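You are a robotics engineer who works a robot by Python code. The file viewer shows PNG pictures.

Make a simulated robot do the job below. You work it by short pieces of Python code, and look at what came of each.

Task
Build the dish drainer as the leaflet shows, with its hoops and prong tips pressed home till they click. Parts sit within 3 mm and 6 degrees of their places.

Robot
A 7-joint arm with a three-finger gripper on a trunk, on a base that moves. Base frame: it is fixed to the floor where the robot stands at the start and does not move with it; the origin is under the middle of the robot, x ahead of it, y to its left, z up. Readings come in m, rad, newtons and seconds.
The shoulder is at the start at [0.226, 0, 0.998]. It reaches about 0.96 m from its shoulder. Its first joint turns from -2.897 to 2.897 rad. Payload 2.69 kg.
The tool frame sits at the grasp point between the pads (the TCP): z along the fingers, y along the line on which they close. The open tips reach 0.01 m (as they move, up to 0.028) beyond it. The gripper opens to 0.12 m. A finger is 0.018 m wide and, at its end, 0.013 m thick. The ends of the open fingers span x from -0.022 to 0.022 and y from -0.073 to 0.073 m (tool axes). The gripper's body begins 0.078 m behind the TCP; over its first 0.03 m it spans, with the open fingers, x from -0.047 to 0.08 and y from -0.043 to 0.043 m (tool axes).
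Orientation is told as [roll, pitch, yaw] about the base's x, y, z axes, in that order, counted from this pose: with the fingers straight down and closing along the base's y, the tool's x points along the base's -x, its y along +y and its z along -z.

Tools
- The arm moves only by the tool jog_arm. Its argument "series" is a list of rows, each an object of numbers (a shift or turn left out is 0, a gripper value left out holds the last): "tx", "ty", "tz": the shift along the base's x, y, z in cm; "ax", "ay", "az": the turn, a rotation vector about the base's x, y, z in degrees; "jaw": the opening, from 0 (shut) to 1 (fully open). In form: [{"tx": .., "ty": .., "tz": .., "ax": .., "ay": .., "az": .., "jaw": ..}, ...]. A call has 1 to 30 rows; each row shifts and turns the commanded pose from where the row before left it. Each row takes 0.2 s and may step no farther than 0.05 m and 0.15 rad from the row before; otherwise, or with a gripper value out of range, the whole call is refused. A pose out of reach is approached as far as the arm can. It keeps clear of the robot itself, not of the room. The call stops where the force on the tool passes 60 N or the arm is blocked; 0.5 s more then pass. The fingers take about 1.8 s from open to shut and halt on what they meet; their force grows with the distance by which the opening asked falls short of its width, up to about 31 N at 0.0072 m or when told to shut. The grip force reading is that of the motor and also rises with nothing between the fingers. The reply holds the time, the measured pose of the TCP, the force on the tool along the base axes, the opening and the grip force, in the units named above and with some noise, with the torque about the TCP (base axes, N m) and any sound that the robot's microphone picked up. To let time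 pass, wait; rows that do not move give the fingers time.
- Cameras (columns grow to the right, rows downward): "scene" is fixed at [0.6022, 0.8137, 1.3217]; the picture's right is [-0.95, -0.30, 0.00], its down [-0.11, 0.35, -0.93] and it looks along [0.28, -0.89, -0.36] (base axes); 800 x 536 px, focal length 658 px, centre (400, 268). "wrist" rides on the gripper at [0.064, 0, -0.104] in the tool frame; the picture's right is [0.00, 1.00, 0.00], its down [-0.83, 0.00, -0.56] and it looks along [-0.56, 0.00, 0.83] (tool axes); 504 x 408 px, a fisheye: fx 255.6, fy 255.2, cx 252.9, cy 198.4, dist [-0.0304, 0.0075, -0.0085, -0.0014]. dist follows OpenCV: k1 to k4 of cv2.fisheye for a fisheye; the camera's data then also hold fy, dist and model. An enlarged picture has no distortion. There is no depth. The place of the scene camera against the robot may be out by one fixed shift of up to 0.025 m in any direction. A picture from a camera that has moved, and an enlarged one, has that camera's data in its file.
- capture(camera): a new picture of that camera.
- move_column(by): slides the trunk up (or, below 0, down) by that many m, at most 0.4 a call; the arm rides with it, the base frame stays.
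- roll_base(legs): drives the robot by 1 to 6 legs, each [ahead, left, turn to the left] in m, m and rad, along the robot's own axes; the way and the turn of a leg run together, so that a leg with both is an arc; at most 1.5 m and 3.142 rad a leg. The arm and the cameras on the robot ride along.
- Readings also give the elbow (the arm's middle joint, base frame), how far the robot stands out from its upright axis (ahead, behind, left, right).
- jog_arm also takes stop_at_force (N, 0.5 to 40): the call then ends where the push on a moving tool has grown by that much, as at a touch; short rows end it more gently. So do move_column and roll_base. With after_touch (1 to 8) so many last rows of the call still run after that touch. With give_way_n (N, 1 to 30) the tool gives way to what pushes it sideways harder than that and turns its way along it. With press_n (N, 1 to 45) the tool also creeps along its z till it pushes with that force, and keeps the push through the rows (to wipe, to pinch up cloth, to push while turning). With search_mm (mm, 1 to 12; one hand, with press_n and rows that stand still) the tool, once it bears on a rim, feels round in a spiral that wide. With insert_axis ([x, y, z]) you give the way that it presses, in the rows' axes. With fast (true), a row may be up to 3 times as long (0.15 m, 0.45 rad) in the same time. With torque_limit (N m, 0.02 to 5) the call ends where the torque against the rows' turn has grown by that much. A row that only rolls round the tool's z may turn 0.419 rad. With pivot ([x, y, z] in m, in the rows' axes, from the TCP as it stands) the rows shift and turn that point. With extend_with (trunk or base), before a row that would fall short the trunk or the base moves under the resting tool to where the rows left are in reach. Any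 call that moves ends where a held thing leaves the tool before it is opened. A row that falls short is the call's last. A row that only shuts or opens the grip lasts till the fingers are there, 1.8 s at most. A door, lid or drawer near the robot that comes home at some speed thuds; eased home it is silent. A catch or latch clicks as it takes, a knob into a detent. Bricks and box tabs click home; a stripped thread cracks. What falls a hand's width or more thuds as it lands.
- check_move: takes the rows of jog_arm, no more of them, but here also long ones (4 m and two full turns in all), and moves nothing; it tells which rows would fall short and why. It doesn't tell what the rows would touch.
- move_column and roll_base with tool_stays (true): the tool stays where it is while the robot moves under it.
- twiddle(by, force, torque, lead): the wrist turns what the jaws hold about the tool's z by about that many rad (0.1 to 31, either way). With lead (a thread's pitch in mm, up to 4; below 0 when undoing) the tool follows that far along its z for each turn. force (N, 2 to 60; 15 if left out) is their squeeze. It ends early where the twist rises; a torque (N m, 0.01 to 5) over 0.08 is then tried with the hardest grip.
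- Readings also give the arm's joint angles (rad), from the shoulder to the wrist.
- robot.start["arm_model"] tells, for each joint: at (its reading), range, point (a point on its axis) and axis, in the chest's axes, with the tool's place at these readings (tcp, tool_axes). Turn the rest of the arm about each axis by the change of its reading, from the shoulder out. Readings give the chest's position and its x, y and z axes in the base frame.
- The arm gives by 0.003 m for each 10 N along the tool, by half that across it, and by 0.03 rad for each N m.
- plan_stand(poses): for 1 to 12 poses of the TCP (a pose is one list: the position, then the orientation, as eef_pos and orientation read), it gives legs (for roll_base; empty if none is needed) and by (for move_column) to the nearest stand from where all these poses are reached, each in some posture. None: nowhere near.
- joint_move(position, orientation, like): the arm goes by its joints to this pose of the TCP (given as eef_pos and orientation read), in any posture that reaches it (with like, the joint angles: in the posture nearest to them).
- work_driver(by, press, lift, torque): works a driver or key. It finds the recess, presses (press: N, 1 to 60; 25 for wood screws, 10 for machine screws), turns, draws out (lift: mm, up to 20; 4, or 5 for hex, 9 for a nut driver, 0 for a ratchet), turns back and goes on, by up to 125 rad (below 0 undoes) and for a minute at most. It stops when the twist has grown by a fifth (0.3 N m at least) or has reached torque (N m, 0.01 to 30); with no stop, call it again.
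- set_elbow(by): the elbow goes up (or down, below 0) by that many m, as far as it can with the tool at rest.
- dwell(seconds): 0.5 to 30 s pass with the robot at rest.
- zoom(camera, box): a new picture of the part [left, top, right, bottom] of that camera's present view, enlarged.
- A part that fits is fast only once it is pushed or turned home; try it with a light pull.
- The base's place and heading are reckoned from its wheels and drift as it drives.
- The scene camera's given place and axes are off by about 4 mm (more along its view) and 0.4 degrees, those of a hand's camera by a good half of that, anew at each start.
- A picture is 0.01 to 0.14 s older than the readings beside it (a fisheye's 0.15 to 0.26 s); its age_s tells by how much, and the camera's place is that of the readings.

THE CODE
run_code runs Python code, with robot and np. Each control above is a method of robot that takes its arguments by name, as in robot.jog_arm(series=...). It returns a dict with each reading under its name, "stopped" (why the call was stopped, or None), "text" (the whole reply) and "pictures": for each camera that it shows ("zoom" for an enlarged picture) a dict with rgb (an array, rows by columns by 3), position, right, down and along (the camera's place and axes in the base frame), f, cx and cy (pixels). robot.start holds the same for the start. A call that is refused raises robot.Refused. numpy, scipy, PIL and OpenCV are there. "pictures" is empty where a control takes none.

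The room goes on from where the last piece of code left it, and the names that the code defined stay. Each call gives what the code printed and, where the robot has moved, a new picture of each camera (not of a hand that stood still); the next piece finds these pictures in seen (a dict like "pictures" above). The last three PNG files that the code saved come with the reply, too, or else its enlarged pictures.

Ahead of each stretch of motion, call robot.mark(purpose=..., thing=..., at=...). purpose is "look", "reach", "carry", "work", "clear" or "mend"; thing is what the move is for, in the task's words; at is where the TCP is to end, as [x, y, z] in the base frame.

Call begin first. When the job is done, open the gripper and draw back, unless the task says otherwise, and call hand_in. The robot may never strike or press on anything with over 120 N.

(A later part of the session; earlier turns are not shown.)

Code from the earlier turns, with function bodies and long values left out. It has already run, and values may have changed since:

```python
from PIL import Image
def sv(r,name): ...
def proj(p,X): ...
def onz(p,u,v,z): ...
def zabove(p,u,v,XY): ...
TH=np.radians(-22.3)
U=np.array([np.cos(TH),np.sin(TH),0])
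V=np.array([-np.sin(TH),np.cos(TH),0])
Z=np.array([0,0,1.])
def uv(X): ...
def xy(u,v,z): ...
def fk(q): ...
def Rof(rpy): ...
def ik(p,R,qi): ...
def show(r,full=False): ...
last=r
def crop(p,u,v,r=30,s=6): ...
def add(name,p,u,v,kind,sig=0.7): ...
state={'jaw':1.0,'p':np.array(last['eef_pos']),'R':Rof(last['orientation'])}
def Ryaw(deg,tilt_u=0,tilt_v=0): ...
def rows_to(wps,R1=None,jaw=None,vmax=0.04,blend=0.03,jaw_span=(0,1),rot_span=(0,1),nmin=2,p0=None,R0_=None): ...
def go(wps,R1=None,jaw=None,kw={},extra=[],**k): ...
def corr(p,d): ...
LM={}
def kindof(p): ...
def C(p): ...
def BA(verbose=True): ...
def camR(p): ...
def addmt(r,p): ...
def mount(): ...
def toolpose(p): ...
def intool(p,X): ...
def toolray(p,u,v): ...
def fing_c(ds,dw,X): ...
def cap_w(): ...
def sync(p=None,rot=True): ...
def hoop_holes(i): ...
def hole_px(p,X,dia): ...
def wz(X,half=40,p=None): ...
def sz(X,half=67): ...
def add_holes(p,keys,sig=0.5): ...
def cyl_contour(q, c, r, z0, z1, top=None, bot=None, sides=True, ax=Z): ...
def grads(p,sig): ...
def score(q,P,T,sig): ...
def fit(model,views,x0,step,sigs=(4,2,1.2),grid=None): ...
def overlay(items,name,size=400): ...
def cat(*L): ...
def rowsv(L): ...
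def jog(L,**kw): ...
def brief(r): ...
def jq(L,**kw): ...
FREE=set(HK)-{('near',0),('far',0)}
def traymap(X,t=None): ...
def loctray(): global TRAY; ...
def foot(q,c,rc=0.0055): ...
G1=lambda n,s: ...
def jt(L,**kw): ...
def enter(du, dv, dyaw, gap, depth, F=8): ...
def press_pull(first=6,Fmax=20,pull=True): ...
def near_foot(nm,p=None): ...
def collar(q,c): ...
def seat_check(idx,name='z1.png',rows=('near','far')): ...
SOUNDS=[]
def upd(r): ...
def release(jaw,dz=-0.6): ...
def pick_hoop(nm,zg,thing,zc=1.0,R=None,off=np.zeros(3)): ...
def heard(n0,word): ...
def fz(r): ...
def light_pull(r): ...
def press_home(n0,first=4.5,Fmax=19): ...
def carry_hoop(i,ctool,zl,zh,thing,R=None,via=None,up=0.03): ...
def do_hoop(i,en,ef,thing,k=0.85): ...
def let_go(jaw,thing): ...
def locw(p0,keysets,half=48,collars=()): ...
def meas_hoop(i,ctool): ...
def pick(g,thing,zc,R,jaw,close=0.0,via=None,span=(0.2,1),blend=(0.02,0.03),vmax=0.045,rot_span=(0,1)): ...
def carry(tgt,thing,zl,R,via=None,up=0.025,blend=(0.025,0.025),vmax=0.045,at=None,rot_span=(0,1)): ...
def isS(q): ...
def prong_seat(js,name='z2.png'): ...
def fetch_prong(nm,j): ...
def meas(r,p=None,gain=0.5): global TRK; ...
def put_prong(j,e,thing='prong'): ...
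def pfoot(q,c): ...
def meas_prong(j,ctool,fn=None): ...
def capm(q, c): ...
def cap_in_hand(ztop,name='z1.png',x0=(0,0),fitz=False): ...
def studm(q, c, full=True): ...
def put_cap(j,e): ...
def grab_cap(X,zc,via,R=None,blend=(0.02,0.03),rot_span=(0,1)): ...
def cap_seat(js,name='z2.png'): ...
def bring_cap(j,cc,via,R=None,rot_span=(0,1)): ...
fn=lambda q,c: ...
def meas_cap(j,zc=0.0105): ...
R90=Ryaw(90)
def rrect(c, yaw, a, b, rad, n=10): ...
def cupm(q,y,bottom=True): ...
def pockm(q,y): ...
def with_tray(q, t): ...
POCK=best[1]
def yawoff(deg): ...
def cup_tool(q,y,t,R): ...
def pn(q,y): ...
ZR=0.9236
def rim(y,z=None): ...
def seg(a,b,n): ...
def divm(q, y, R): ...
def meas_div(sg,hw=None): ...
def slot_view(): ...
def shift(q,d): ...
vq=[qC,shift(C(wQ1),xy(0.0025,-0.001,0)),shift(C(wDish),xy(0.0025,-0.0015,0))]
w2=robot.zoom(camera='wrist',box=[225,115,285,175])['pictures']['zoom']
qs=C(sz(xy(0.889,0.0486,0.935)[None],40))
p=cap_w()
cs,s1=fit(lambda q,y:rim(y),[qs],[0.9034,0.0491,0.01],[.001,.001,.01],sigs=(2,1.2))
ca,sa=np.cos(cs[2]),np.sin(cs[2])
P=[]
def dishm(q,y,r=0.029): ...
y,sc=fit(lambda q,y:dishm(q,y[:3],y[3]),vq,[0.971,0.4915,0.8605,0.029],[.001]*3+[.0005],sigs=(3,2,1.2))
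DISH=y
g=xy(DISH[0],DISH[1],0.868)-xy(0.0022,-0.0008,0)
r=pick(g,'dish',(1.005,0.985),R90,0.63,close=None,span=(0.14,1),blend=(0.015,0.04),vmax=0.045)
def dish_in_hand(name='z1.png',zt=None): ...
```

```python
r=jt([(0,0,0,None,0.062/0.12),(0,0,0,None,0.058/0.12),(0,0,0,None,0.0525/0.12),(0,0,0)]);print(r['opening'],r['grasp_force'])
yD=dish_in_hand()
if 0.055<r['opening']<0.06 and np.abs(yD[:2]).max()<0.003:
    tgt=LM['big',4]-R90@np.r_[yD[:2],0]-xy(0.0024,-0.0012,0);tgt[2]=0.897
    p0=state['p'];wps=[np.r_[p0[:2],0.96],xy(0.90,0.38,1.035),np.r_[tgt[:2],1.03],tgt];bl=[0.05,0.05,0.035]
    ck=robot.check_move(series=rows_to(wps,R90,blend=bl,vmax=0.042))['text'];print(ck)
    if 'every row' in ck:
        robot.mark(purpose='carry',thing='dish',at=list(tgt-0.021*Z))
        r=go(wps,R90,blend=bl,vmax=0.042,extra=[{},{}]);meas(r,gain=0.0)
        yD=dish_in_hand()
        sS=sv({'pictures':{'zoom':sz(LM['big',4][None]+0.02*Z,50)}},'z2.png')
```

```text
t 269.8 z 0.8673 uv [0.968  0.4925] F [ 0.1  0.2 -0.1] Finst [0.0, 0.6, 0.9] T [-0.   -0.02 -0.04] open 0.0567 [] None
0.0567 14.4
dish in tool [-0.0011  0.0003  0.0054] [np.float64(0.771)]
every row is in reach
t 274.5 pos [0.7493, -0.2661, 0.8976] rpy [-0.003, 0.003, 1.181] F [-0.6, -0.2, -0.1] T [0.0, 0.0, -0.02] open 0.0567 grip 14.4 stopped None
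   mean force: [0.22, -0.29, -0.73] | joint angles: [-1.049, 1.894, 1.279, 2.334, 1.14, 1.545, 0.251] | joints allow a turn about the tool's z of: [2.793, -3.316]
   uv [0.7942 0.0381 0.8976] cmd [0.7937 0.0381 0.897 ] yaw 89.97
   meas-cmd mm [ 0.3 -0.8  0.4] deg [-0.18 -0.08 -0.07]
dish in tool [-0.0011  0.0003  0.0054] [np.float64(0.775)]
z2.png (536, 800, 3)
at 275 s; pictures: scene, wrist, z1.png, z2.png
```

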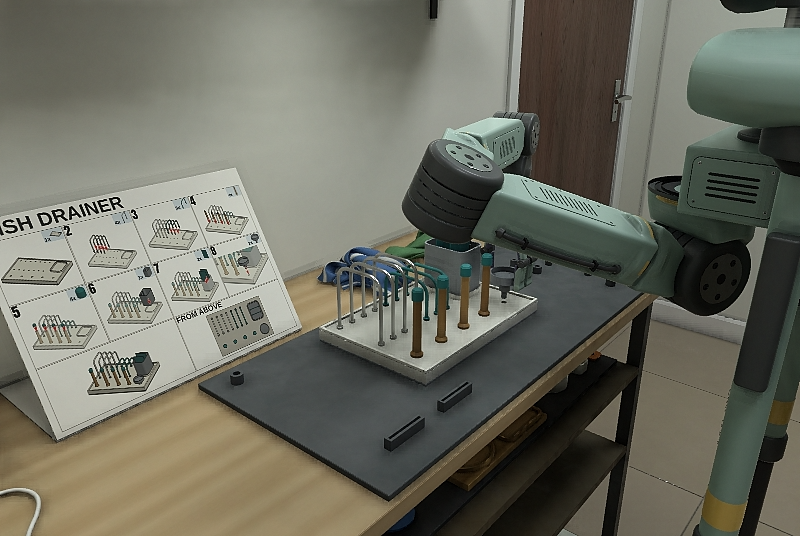

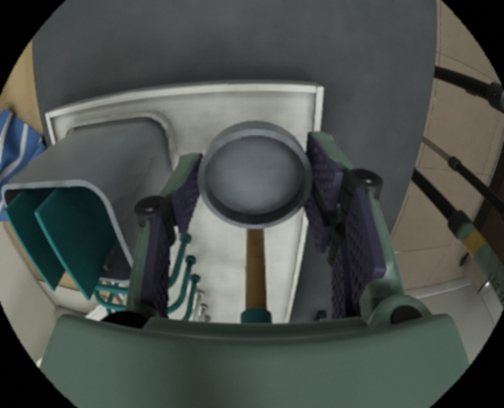

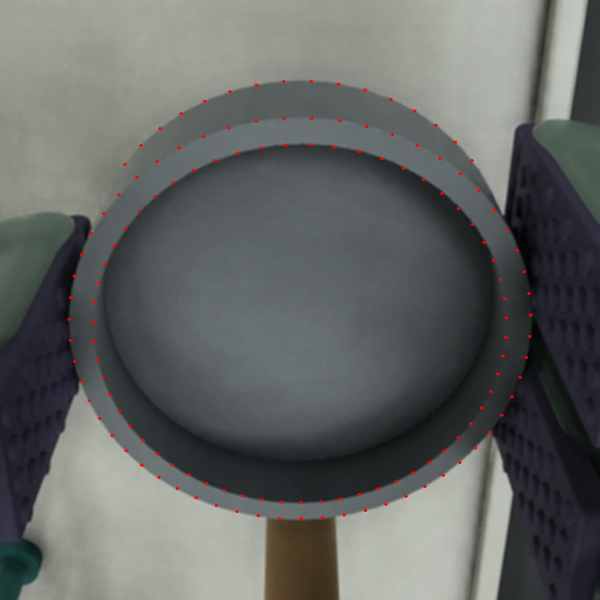

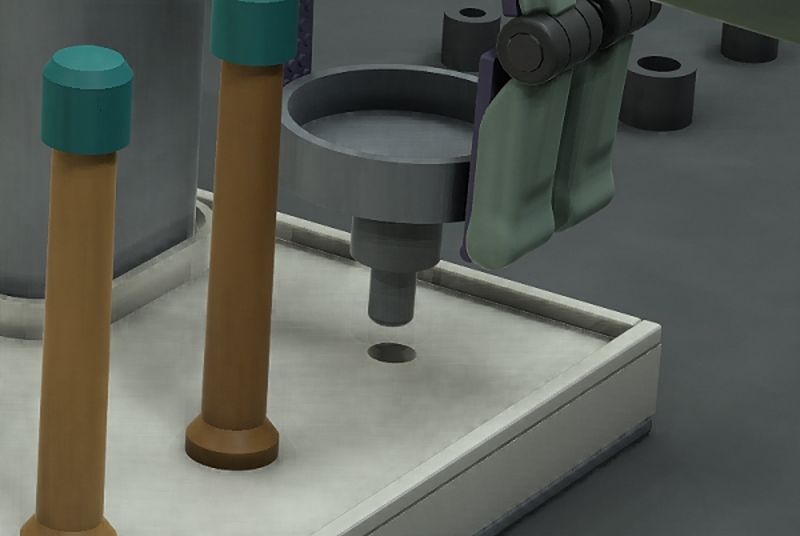

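```python
p=cap_w();t,R=toolpose(p);w=C(robot.zoom(camera='wrist',box=[215,225,300,320])['pictures']['zoom'])
X3=LM['big',3]
fp=lambda q,y:cyl_contour(q,np.r_[X3[:2],0]+y[0]*U,0.0067,0.875,0.915)
y,sc=fit(fp,[w],[0],[.001],sigs=(3,2,1.2),grid=[(a*.0004,) for a in range(-12,13)]);print('prong 3 seen at du',y,sc)
pin=t+R@np.array([yD[0],yD[1],0.056]);eu=(uv(pin)[0]-y[0]-uv(LM['big',4])[0]);print('u err by wrist',eu*1000)
qs=C(sS);h=hole_px(sS,LM['big',4],0.011);print('hole px',h,proj(qs,LM['big',4]))
fn=lambda q,c:cat(cyl_contour(q,c,0.0049,-0.0125,-0.005),cyl_contour(q,c,0.01,0,0.007,bot=[(-85,85)]))
mk=lambda y:LM['big',4]+eu*U+y[0]*V+y[1]*Z
yy,sc=fit(lambda q,y:fn(q,mk(y)),[qs],[0,0.022],[.001]*2,sigs=(2,1.2),grid=[(a*.0005,b*.0005) for a in range(-8,9) for b in range(-6,7)]);print(yy,sc)
e=np.array([eu,*yy])*1000;print('err',e,'v err by arm model',(uv(pin)[1]-0.0012-uv(LM['big',4])[1])*1000)
overlay([(w,fp(w,y)[0]),(qs,fn(qs,mk(yy))[0])],'z1.png',450)
```

```text
prong 3 seen at du [-0.0029] [np.float64(0.918)]
u err by wrist 0.6992497201270265
hole px (np.float64(391.90133858267717), np.float64(353.0075787401575)) [[392.1344 353.0834]]
[0.0005 0.024 ] [np.float64(0.8)]
err [ 0.6992  0.5153 24.0304] v err by arm model -1.6988845623936224
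at 275 s; pictures: z1.png
```

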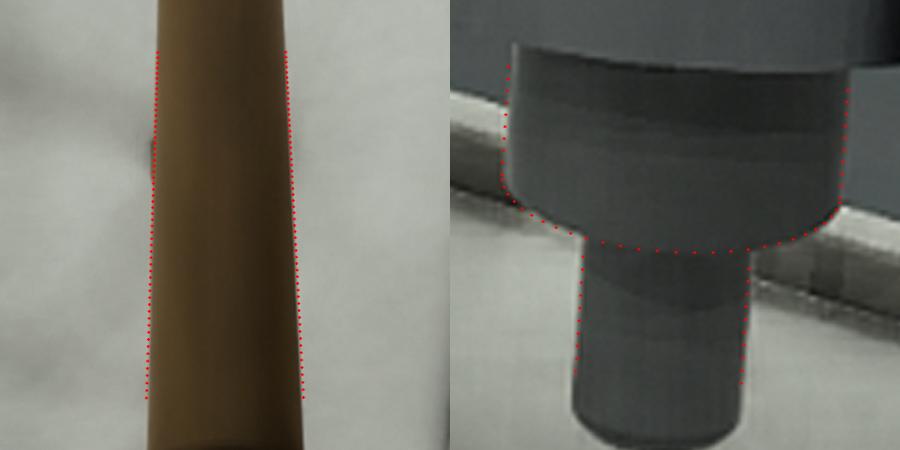

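```python
w=C(robot.zoom(camera='wrist',box=[70,75,200,165])['pictures']['zoom'])
def pc(q,y):
    P,T=rrect(xy(POCK[0]+y[0],POCK[1]+y[1],POCK[6]),POCK[2],POCK[3]+POCK[7],POCK[4]+POCK[7],POCK[5]+POCK[7],n=24);P2,T2=rrect(xy(POCK[0]+y[0],POCK[1]+y[1],POCK[6]),POCK[2],POCK[3],POCK[4],POCK[5],n=24)
    P=np.vstack([P,P2]);T=np.vstack([T,T2]);m=(P@V-y[1]<POCK[1]-0.012)&(P@U-y[0]<POCK[0]+0.015);return P[m],T[m]
y,sc=fit(pc,[w],[-0.0025,0.001],[.001]*2,sigs=(2,1.2),grid=[(a*.0004,b*.0004) for a in range(-5,6) for b in range(-8,9)]);print('pocket seen at',y,sc)
e2=(uv(pin)[:2]-y-uv(LM['big',4])[:2])*1000;print('err by pocket',e2)
zr=t[2]*0.34+last['eef_pos'][2]*0.33+state['p'][2]*0.33-yD[2]
fr=lambda q,c:cat(cyl_contour(q,c,DISH[3],-0.014,0,top=[(-70,40),(140,220)],bot=[(-60,30)],sides=False),cyl_contour(q,c,DISH[3]-0.003,0,0,top=[(-70,40),(140,220)],sides=False))
yy,sc=fit(lambda q,y:fr(q,np.r_[LM['big',4][:2],zr]+xy(*y,0)),[qs],[0,0],[.001]*2,sigs=(2,1.2),grid=[(a*.0005,b*.0005) for a in range(-8,9) for b in range(-12,9)]);print('rim in scene',yy*1000,zr,sc)
overlay([(w,pc(w,y)[0]),(qs,fr(qs,np.r_[LM['big',4][:2],zr]+xy(*yy,0))[0])],'z1.png',600)
```

```text
pocket seen at [-0.0006  0.0028] [np.float64(0.787)]
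err by pocket [-1.6481 -3.2743]
rim in scene [0.0113 0.9583] 0.8918193893903925 [np.float64(0.631)]
at 275 s; pictures: z1.png
```

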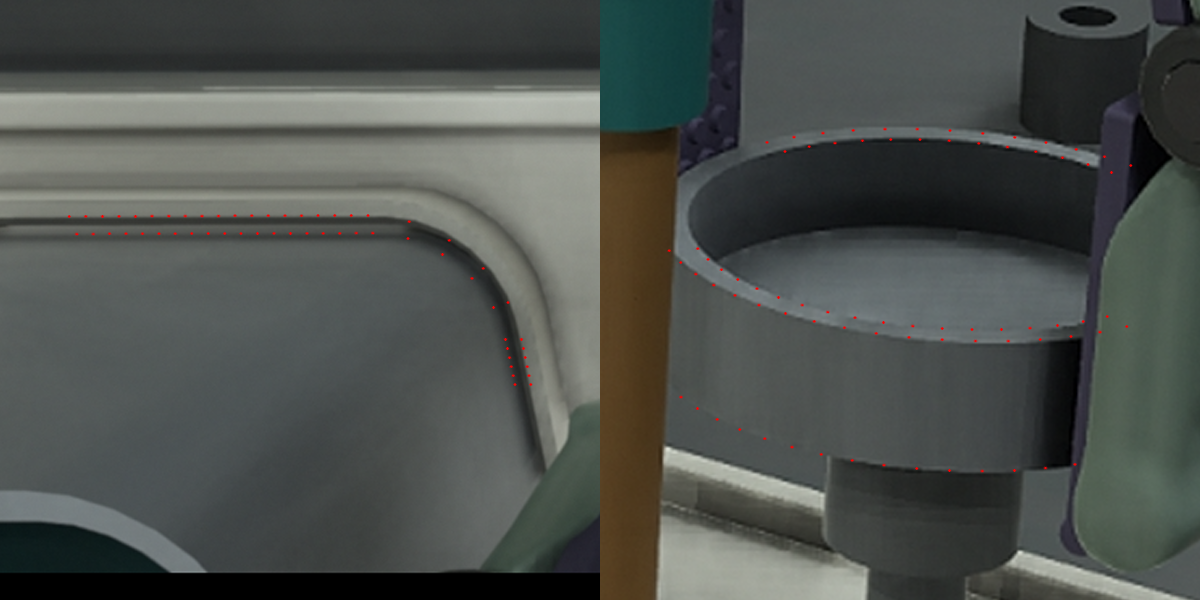

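```python
robot.mark(purpose='work',thing='dish',at=list(state['p']-0.023*Z))
r=jt([(-0.4,-0.1,-2.5),(-0.2,-0.1,-2.5)]+[(0,0,-1.7)]*4+[(0,0,-3)]*3+[(0,0,-1.3)]*5,stop_at_force=5)
sS=sv({'pictures':{'zoom':sz(LM['big',4][None]+0.02*Z,50)}},'z2.png')
qs=C(sS);x0=LM['big',4];e1=np.cross(Z,x0-qs['position']);e1/=np.linalg.norm(e1)
fn=lambda q,y:cyl_contour(q,x0+y[0]*e1+y[1]*Z,0.01,0,0.007,bot=[(-85,85)]*2)
yy,sc=fit(fn,[qs],[0,0],[.001]*2,sigs=(2,1.2),grid=[(a*.0005,b*.0005) for a in range(-4,5) for b in range(-3,8)]);print('dish side,up',yy*1000,sc)
overlay([(qs,fn(qs,yy)[0])],'z1.png',400)
```

```text
t 277.7 z 0.8738 uv [0.7925 0.0376] F [-0.1  0.4  1.8] Finst [0.1, 0.4, 1.8] T [ 0.06  0.03 -0.01] open 0.0567 [] stopped in row 13: the force on the tool changed by as much as was asked; the commanded pose now lies on the row's line, as far along as the tool got
z2.png (536, 800, 3)
dish side,up [-0.3808  0.1374] [np.float64(0.846)]
at 278 s; pictures: scene, wrist, z2.png, z1.png
```

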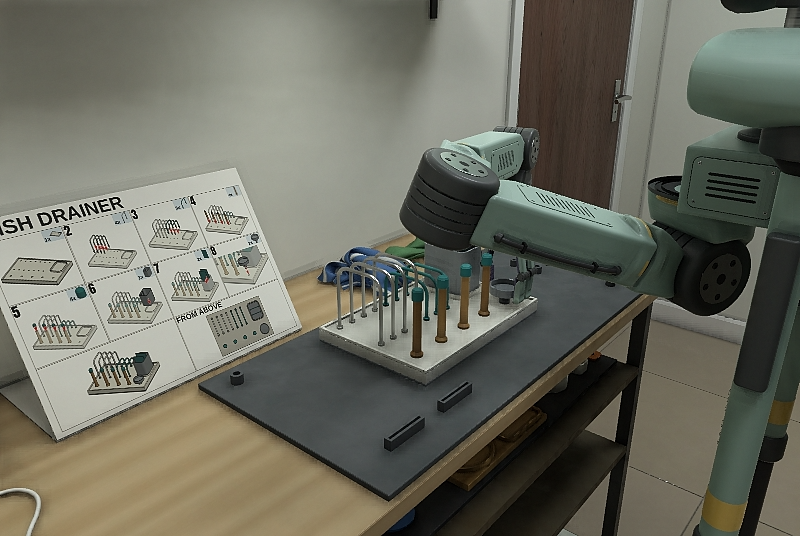

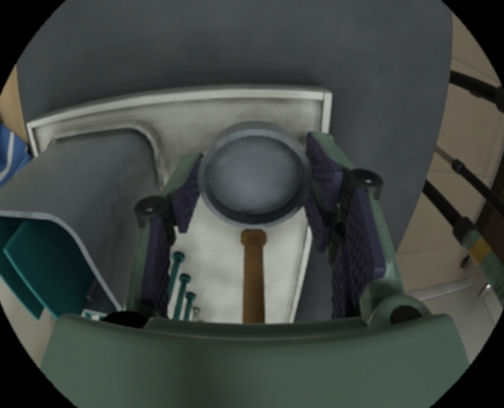

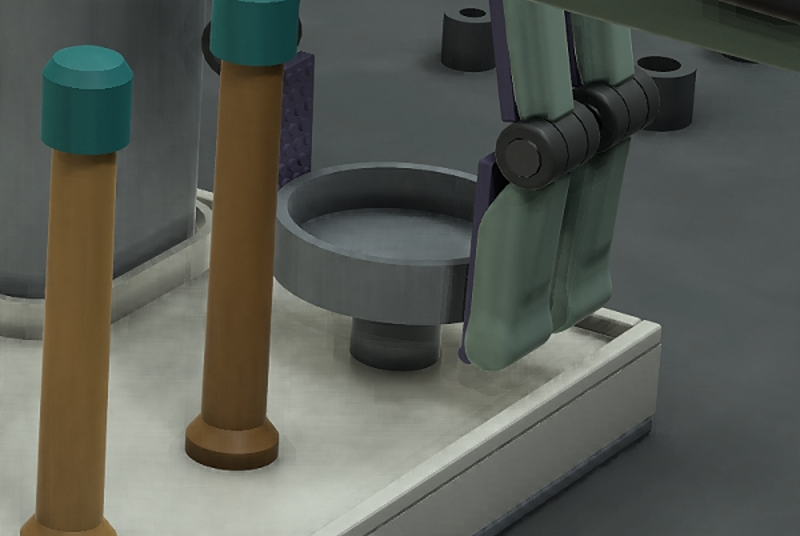

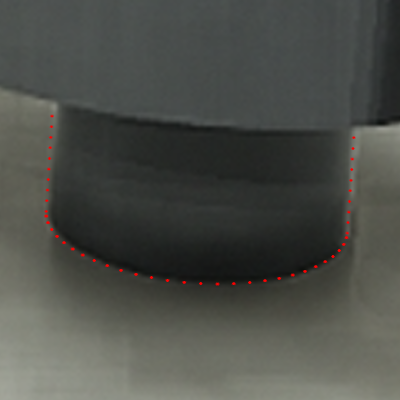

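```python
end=xy(0.76,-0.10,1.05)
robot.mark(purpose='clear',thing='dish',at=list(end))
r=jt([(0,0,0,None,0.066/0.12)])
p0=state['p'];wps=[np.r_[p0[:2],1.01],end]
print(robot.check_move(series=rows_to(wps,R90,1.0,blend=0.035,jaw_span=(0.5,1)))['text'])
r=go(wps,R90,1.0,blend=0.035,jaw_span=(0.5,1),vmax=0.035,extra=[{},{}])
FREE.clear()
print(SOUNDS)
seat_check(range(7),'z1.png')
cap_seat(range(4),'z2.png');prong_seat(range(4),'z2.png')
sv(robot.zoom(camera='scene',box=[310,220,550,390]),'z3.png')
```

```text
t 278.2 z 0.8738 uv [0.7941 0.0371] F [-0.2  0.2 -0.1] Finst [1.1, 0.3, -0.8] T [ 0.01 -0.02 -0.02] open 0.0662 [] None
every row is in reach
t 280.9 pos [0.6668, -0.38, 1.0488] rpy [-0.002, 0.001, 1.181] F [-0.1, -0.8, 0.2] T [0.0, 0.03, -0.04] open 0.1199 grip 0.1 stopped None
   mean force: [-0.22, -0.3, 0.45] | joint angles: [-0.567, 2.046, 1.028, 1.998, 0.899, 1.801, -0.066] | joints allow a turn about the tool's z of: [3.142, -2.967]
   uv [ 0.7611 -0.0986  1.0488] cmd [ 0.76 -0.1   1.05] yaw 89.97
[(61.1, 'heard: snap'), (77.0, 'heard: snap'), (80.8, 'heard: pop'), (82.3, 'heard: snap'), (95.6, 'heard: snap'), (107.5, 'heard: snap'), (119.0, 'heard: snap'), (181.7, 'heard: snap'), (193.6, 'heard: snap'), (204.2, 'heard: snap'), (216.0, 'heard: snap')]
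near 0 side,up mm [0.09 0.25] [np.float64(0.891)]
near 1 side,up mm [0.13 0.17] [np.float64(0.857)]
near 2 side,up mm [0.07 0.21] [np.float64(0.831)]
near 3 side,up mm [ 1.72 -0.95] [np.float64(0.204)]
near 4 side,up mm [-0.01  0.11] [np.float64(0.963)]
near 5 side,up mm [0.39 0.22] [np.float64(0.598)]
near 6 side,up mm [-0.27  0.22] [np.float64(0.532)]
far 0 side,up mm [0.07 0.39] [np.float64(0.829)]
far 1 side,up mm [-0.04  0.36] [np.float64(0.825)]
far 2 side,up mm [-0.05  0.38] [np.float64(0.836)]
far 3 side,up mm [0.19 0.27] [np.float64(0.785)]
far 4 side,up mm [-0.01  0.11] [np.float64(0.935)]
far 5 side,up mm [-0.28  0.17] [np.float64(0.721)]
far 6 side,up mm [0.67 0.05] [np.float64(0.619)]
tip 0 side,up mm [-0.    0.22] [np.float64(0.906)]
tip 1 side,up mm [0.09 0.41] [np.float64(0.742)]
tip 2 side,up mm [0.21 0.18] [np.float64(0.788)]
tip 3 side,up mm [-0.2   0.46] [np.float64(0.82)]
prong 0 side,up mm [ 0.34 -0.01] [np.float64(0.969)]
prong 1 side,up mm [0.14 0.16] [np.float64(0.969)]
prong 2 side,up mm [-0.05 -0.14] [np.float64(0.96)]
prong 3 side,up mm [-0.08  0.17] [np.float64(0.961)]
z3.png (536, 800, 3)
at 281 s; pictures: scene, wrist, z1.png, z2.png, z3.png
```

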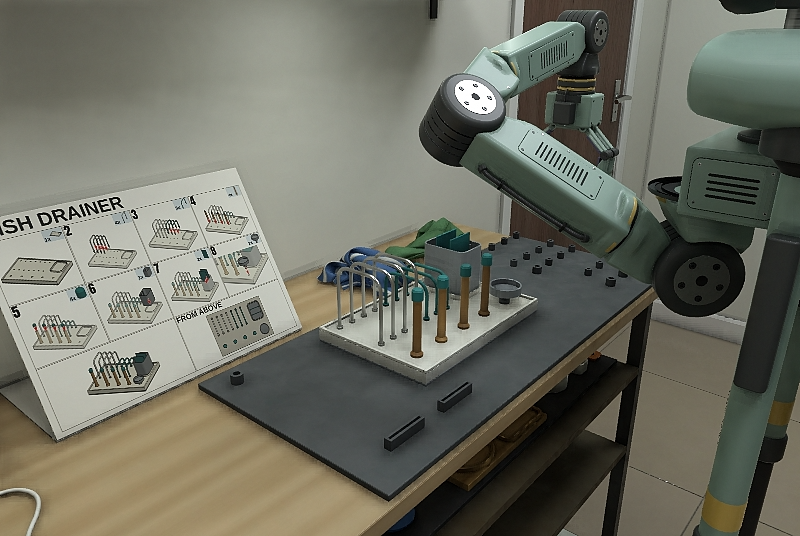

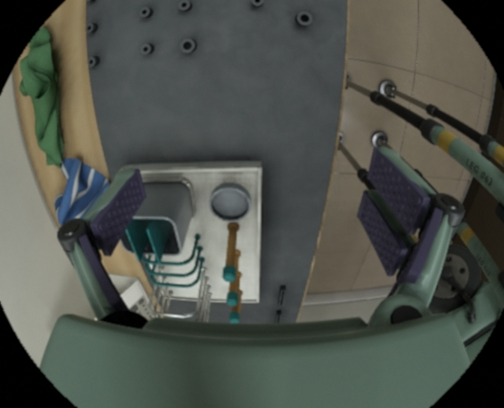

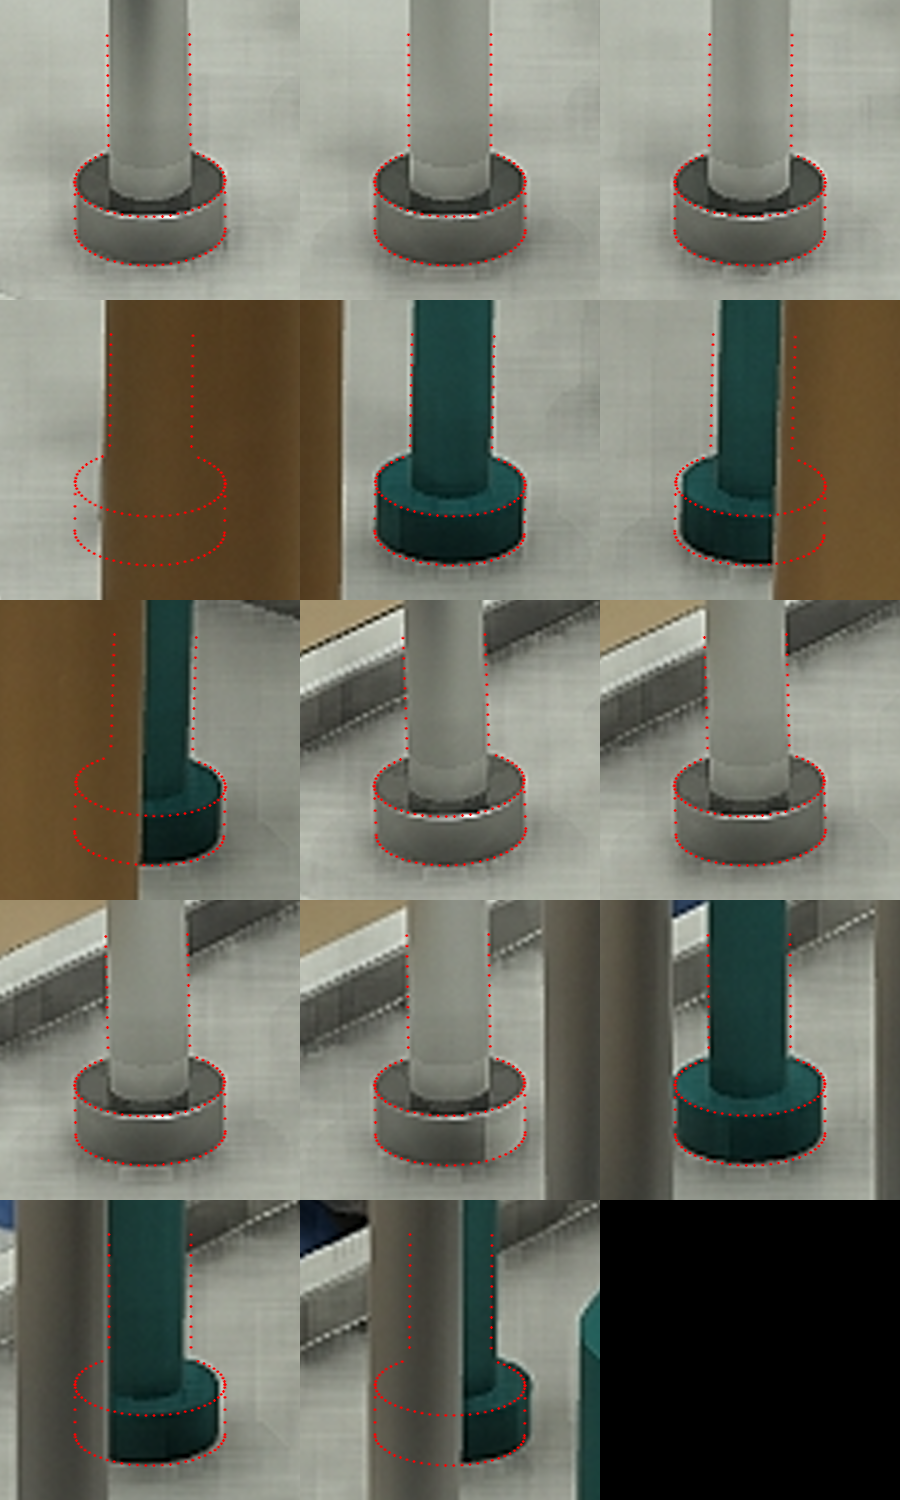

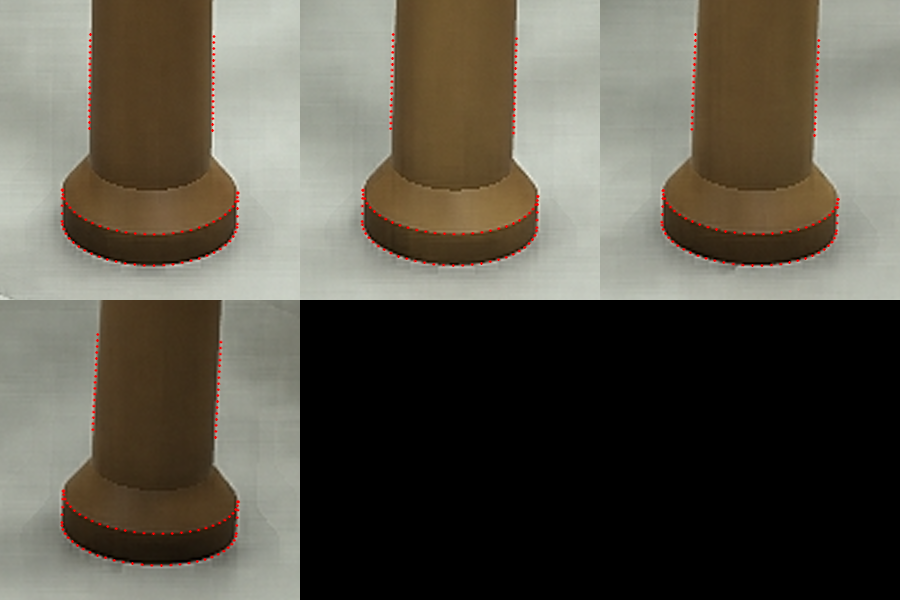

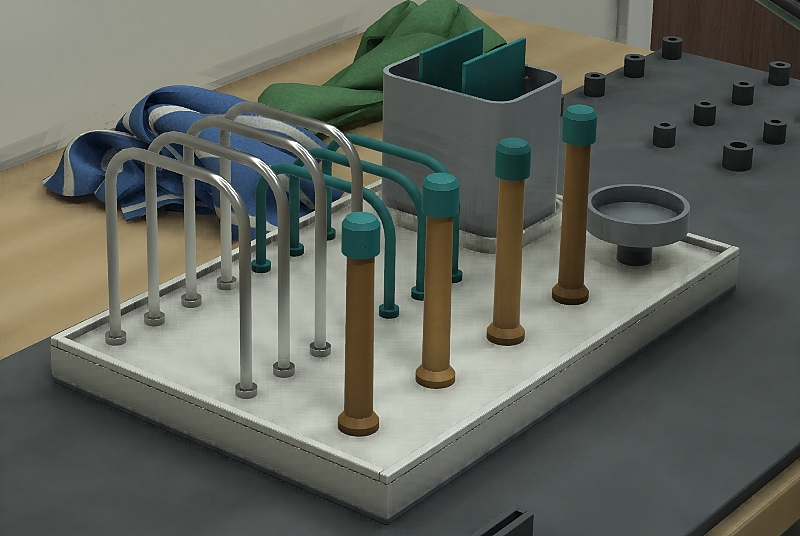

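```python
qs=C(sz(xy(0.904,0.0486,0.925)[None],45))
cs,s1=fit(lambda q,y:rim(y),[qs],[0.9035,0.0491,0.01],[.001,.001,.01],sigs=(2,1.2));print('cup - pocket mm',(cs[:2]-POCK[:2])*1000,'deg',np.degrees(cs[2]-POCK[2]),s1)
P=[rim(cs)[0]];ca,sa=np.cos(cs[2]),np.sin(cs[2])
for sg in(1,-1):
    def top(y):
        f=lambda a,b:xy(cs[0]+a*ca-b*sa,cs[1]+a*sa+b*ca,0.94+y);return seg(f(sg*.015+.0015,-.028),f(sg*.015+.0015,.028),30)
    b=max((score(qs,*top(d),1.2),d) for d in np.arange(-0.003,0.003,0.0001));print('divider',sg,'top z',round(0.94+b[1],4),round(b[0],2));P.append(top(b[1])[0])
overlay([(qs,np.vstack(P))],'z1.png',700)
sv(robot.zoom(camera='wrist',box=[110,150,280,320]),'z2.png')
```

```text
cup - pocket mm [-0.4941  0.4558] deg 0.33657284460028375 [np.float64(0.764)]
divider 1 top z 0.9392 0.93
divider -1 top z 0.9407 0.96
z2.png (504, 504, 3)
at 281 s; pictures: z1.png, z2.png
```

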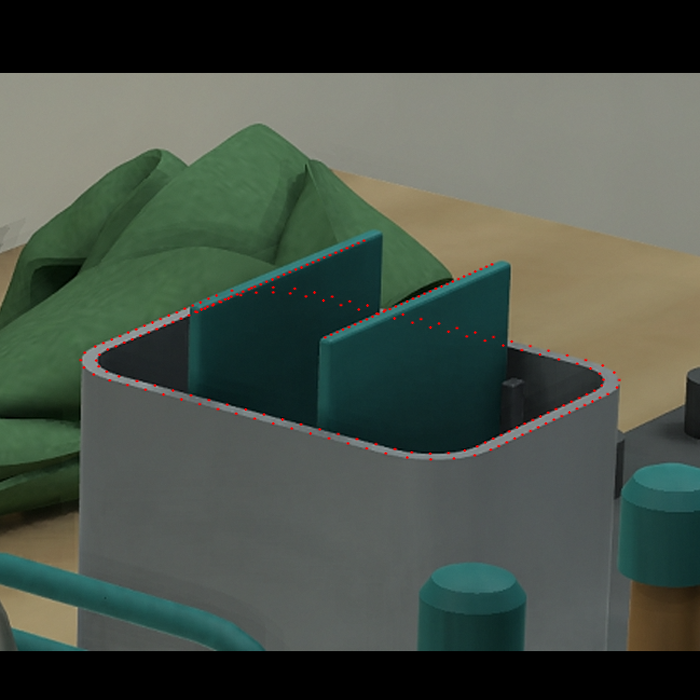

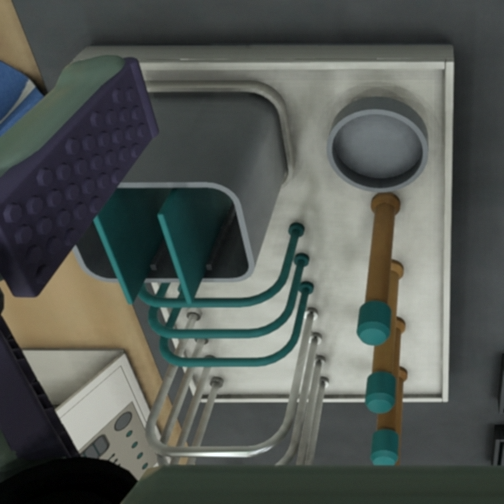

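Request:
hand_in()

```text
Handed in.
```

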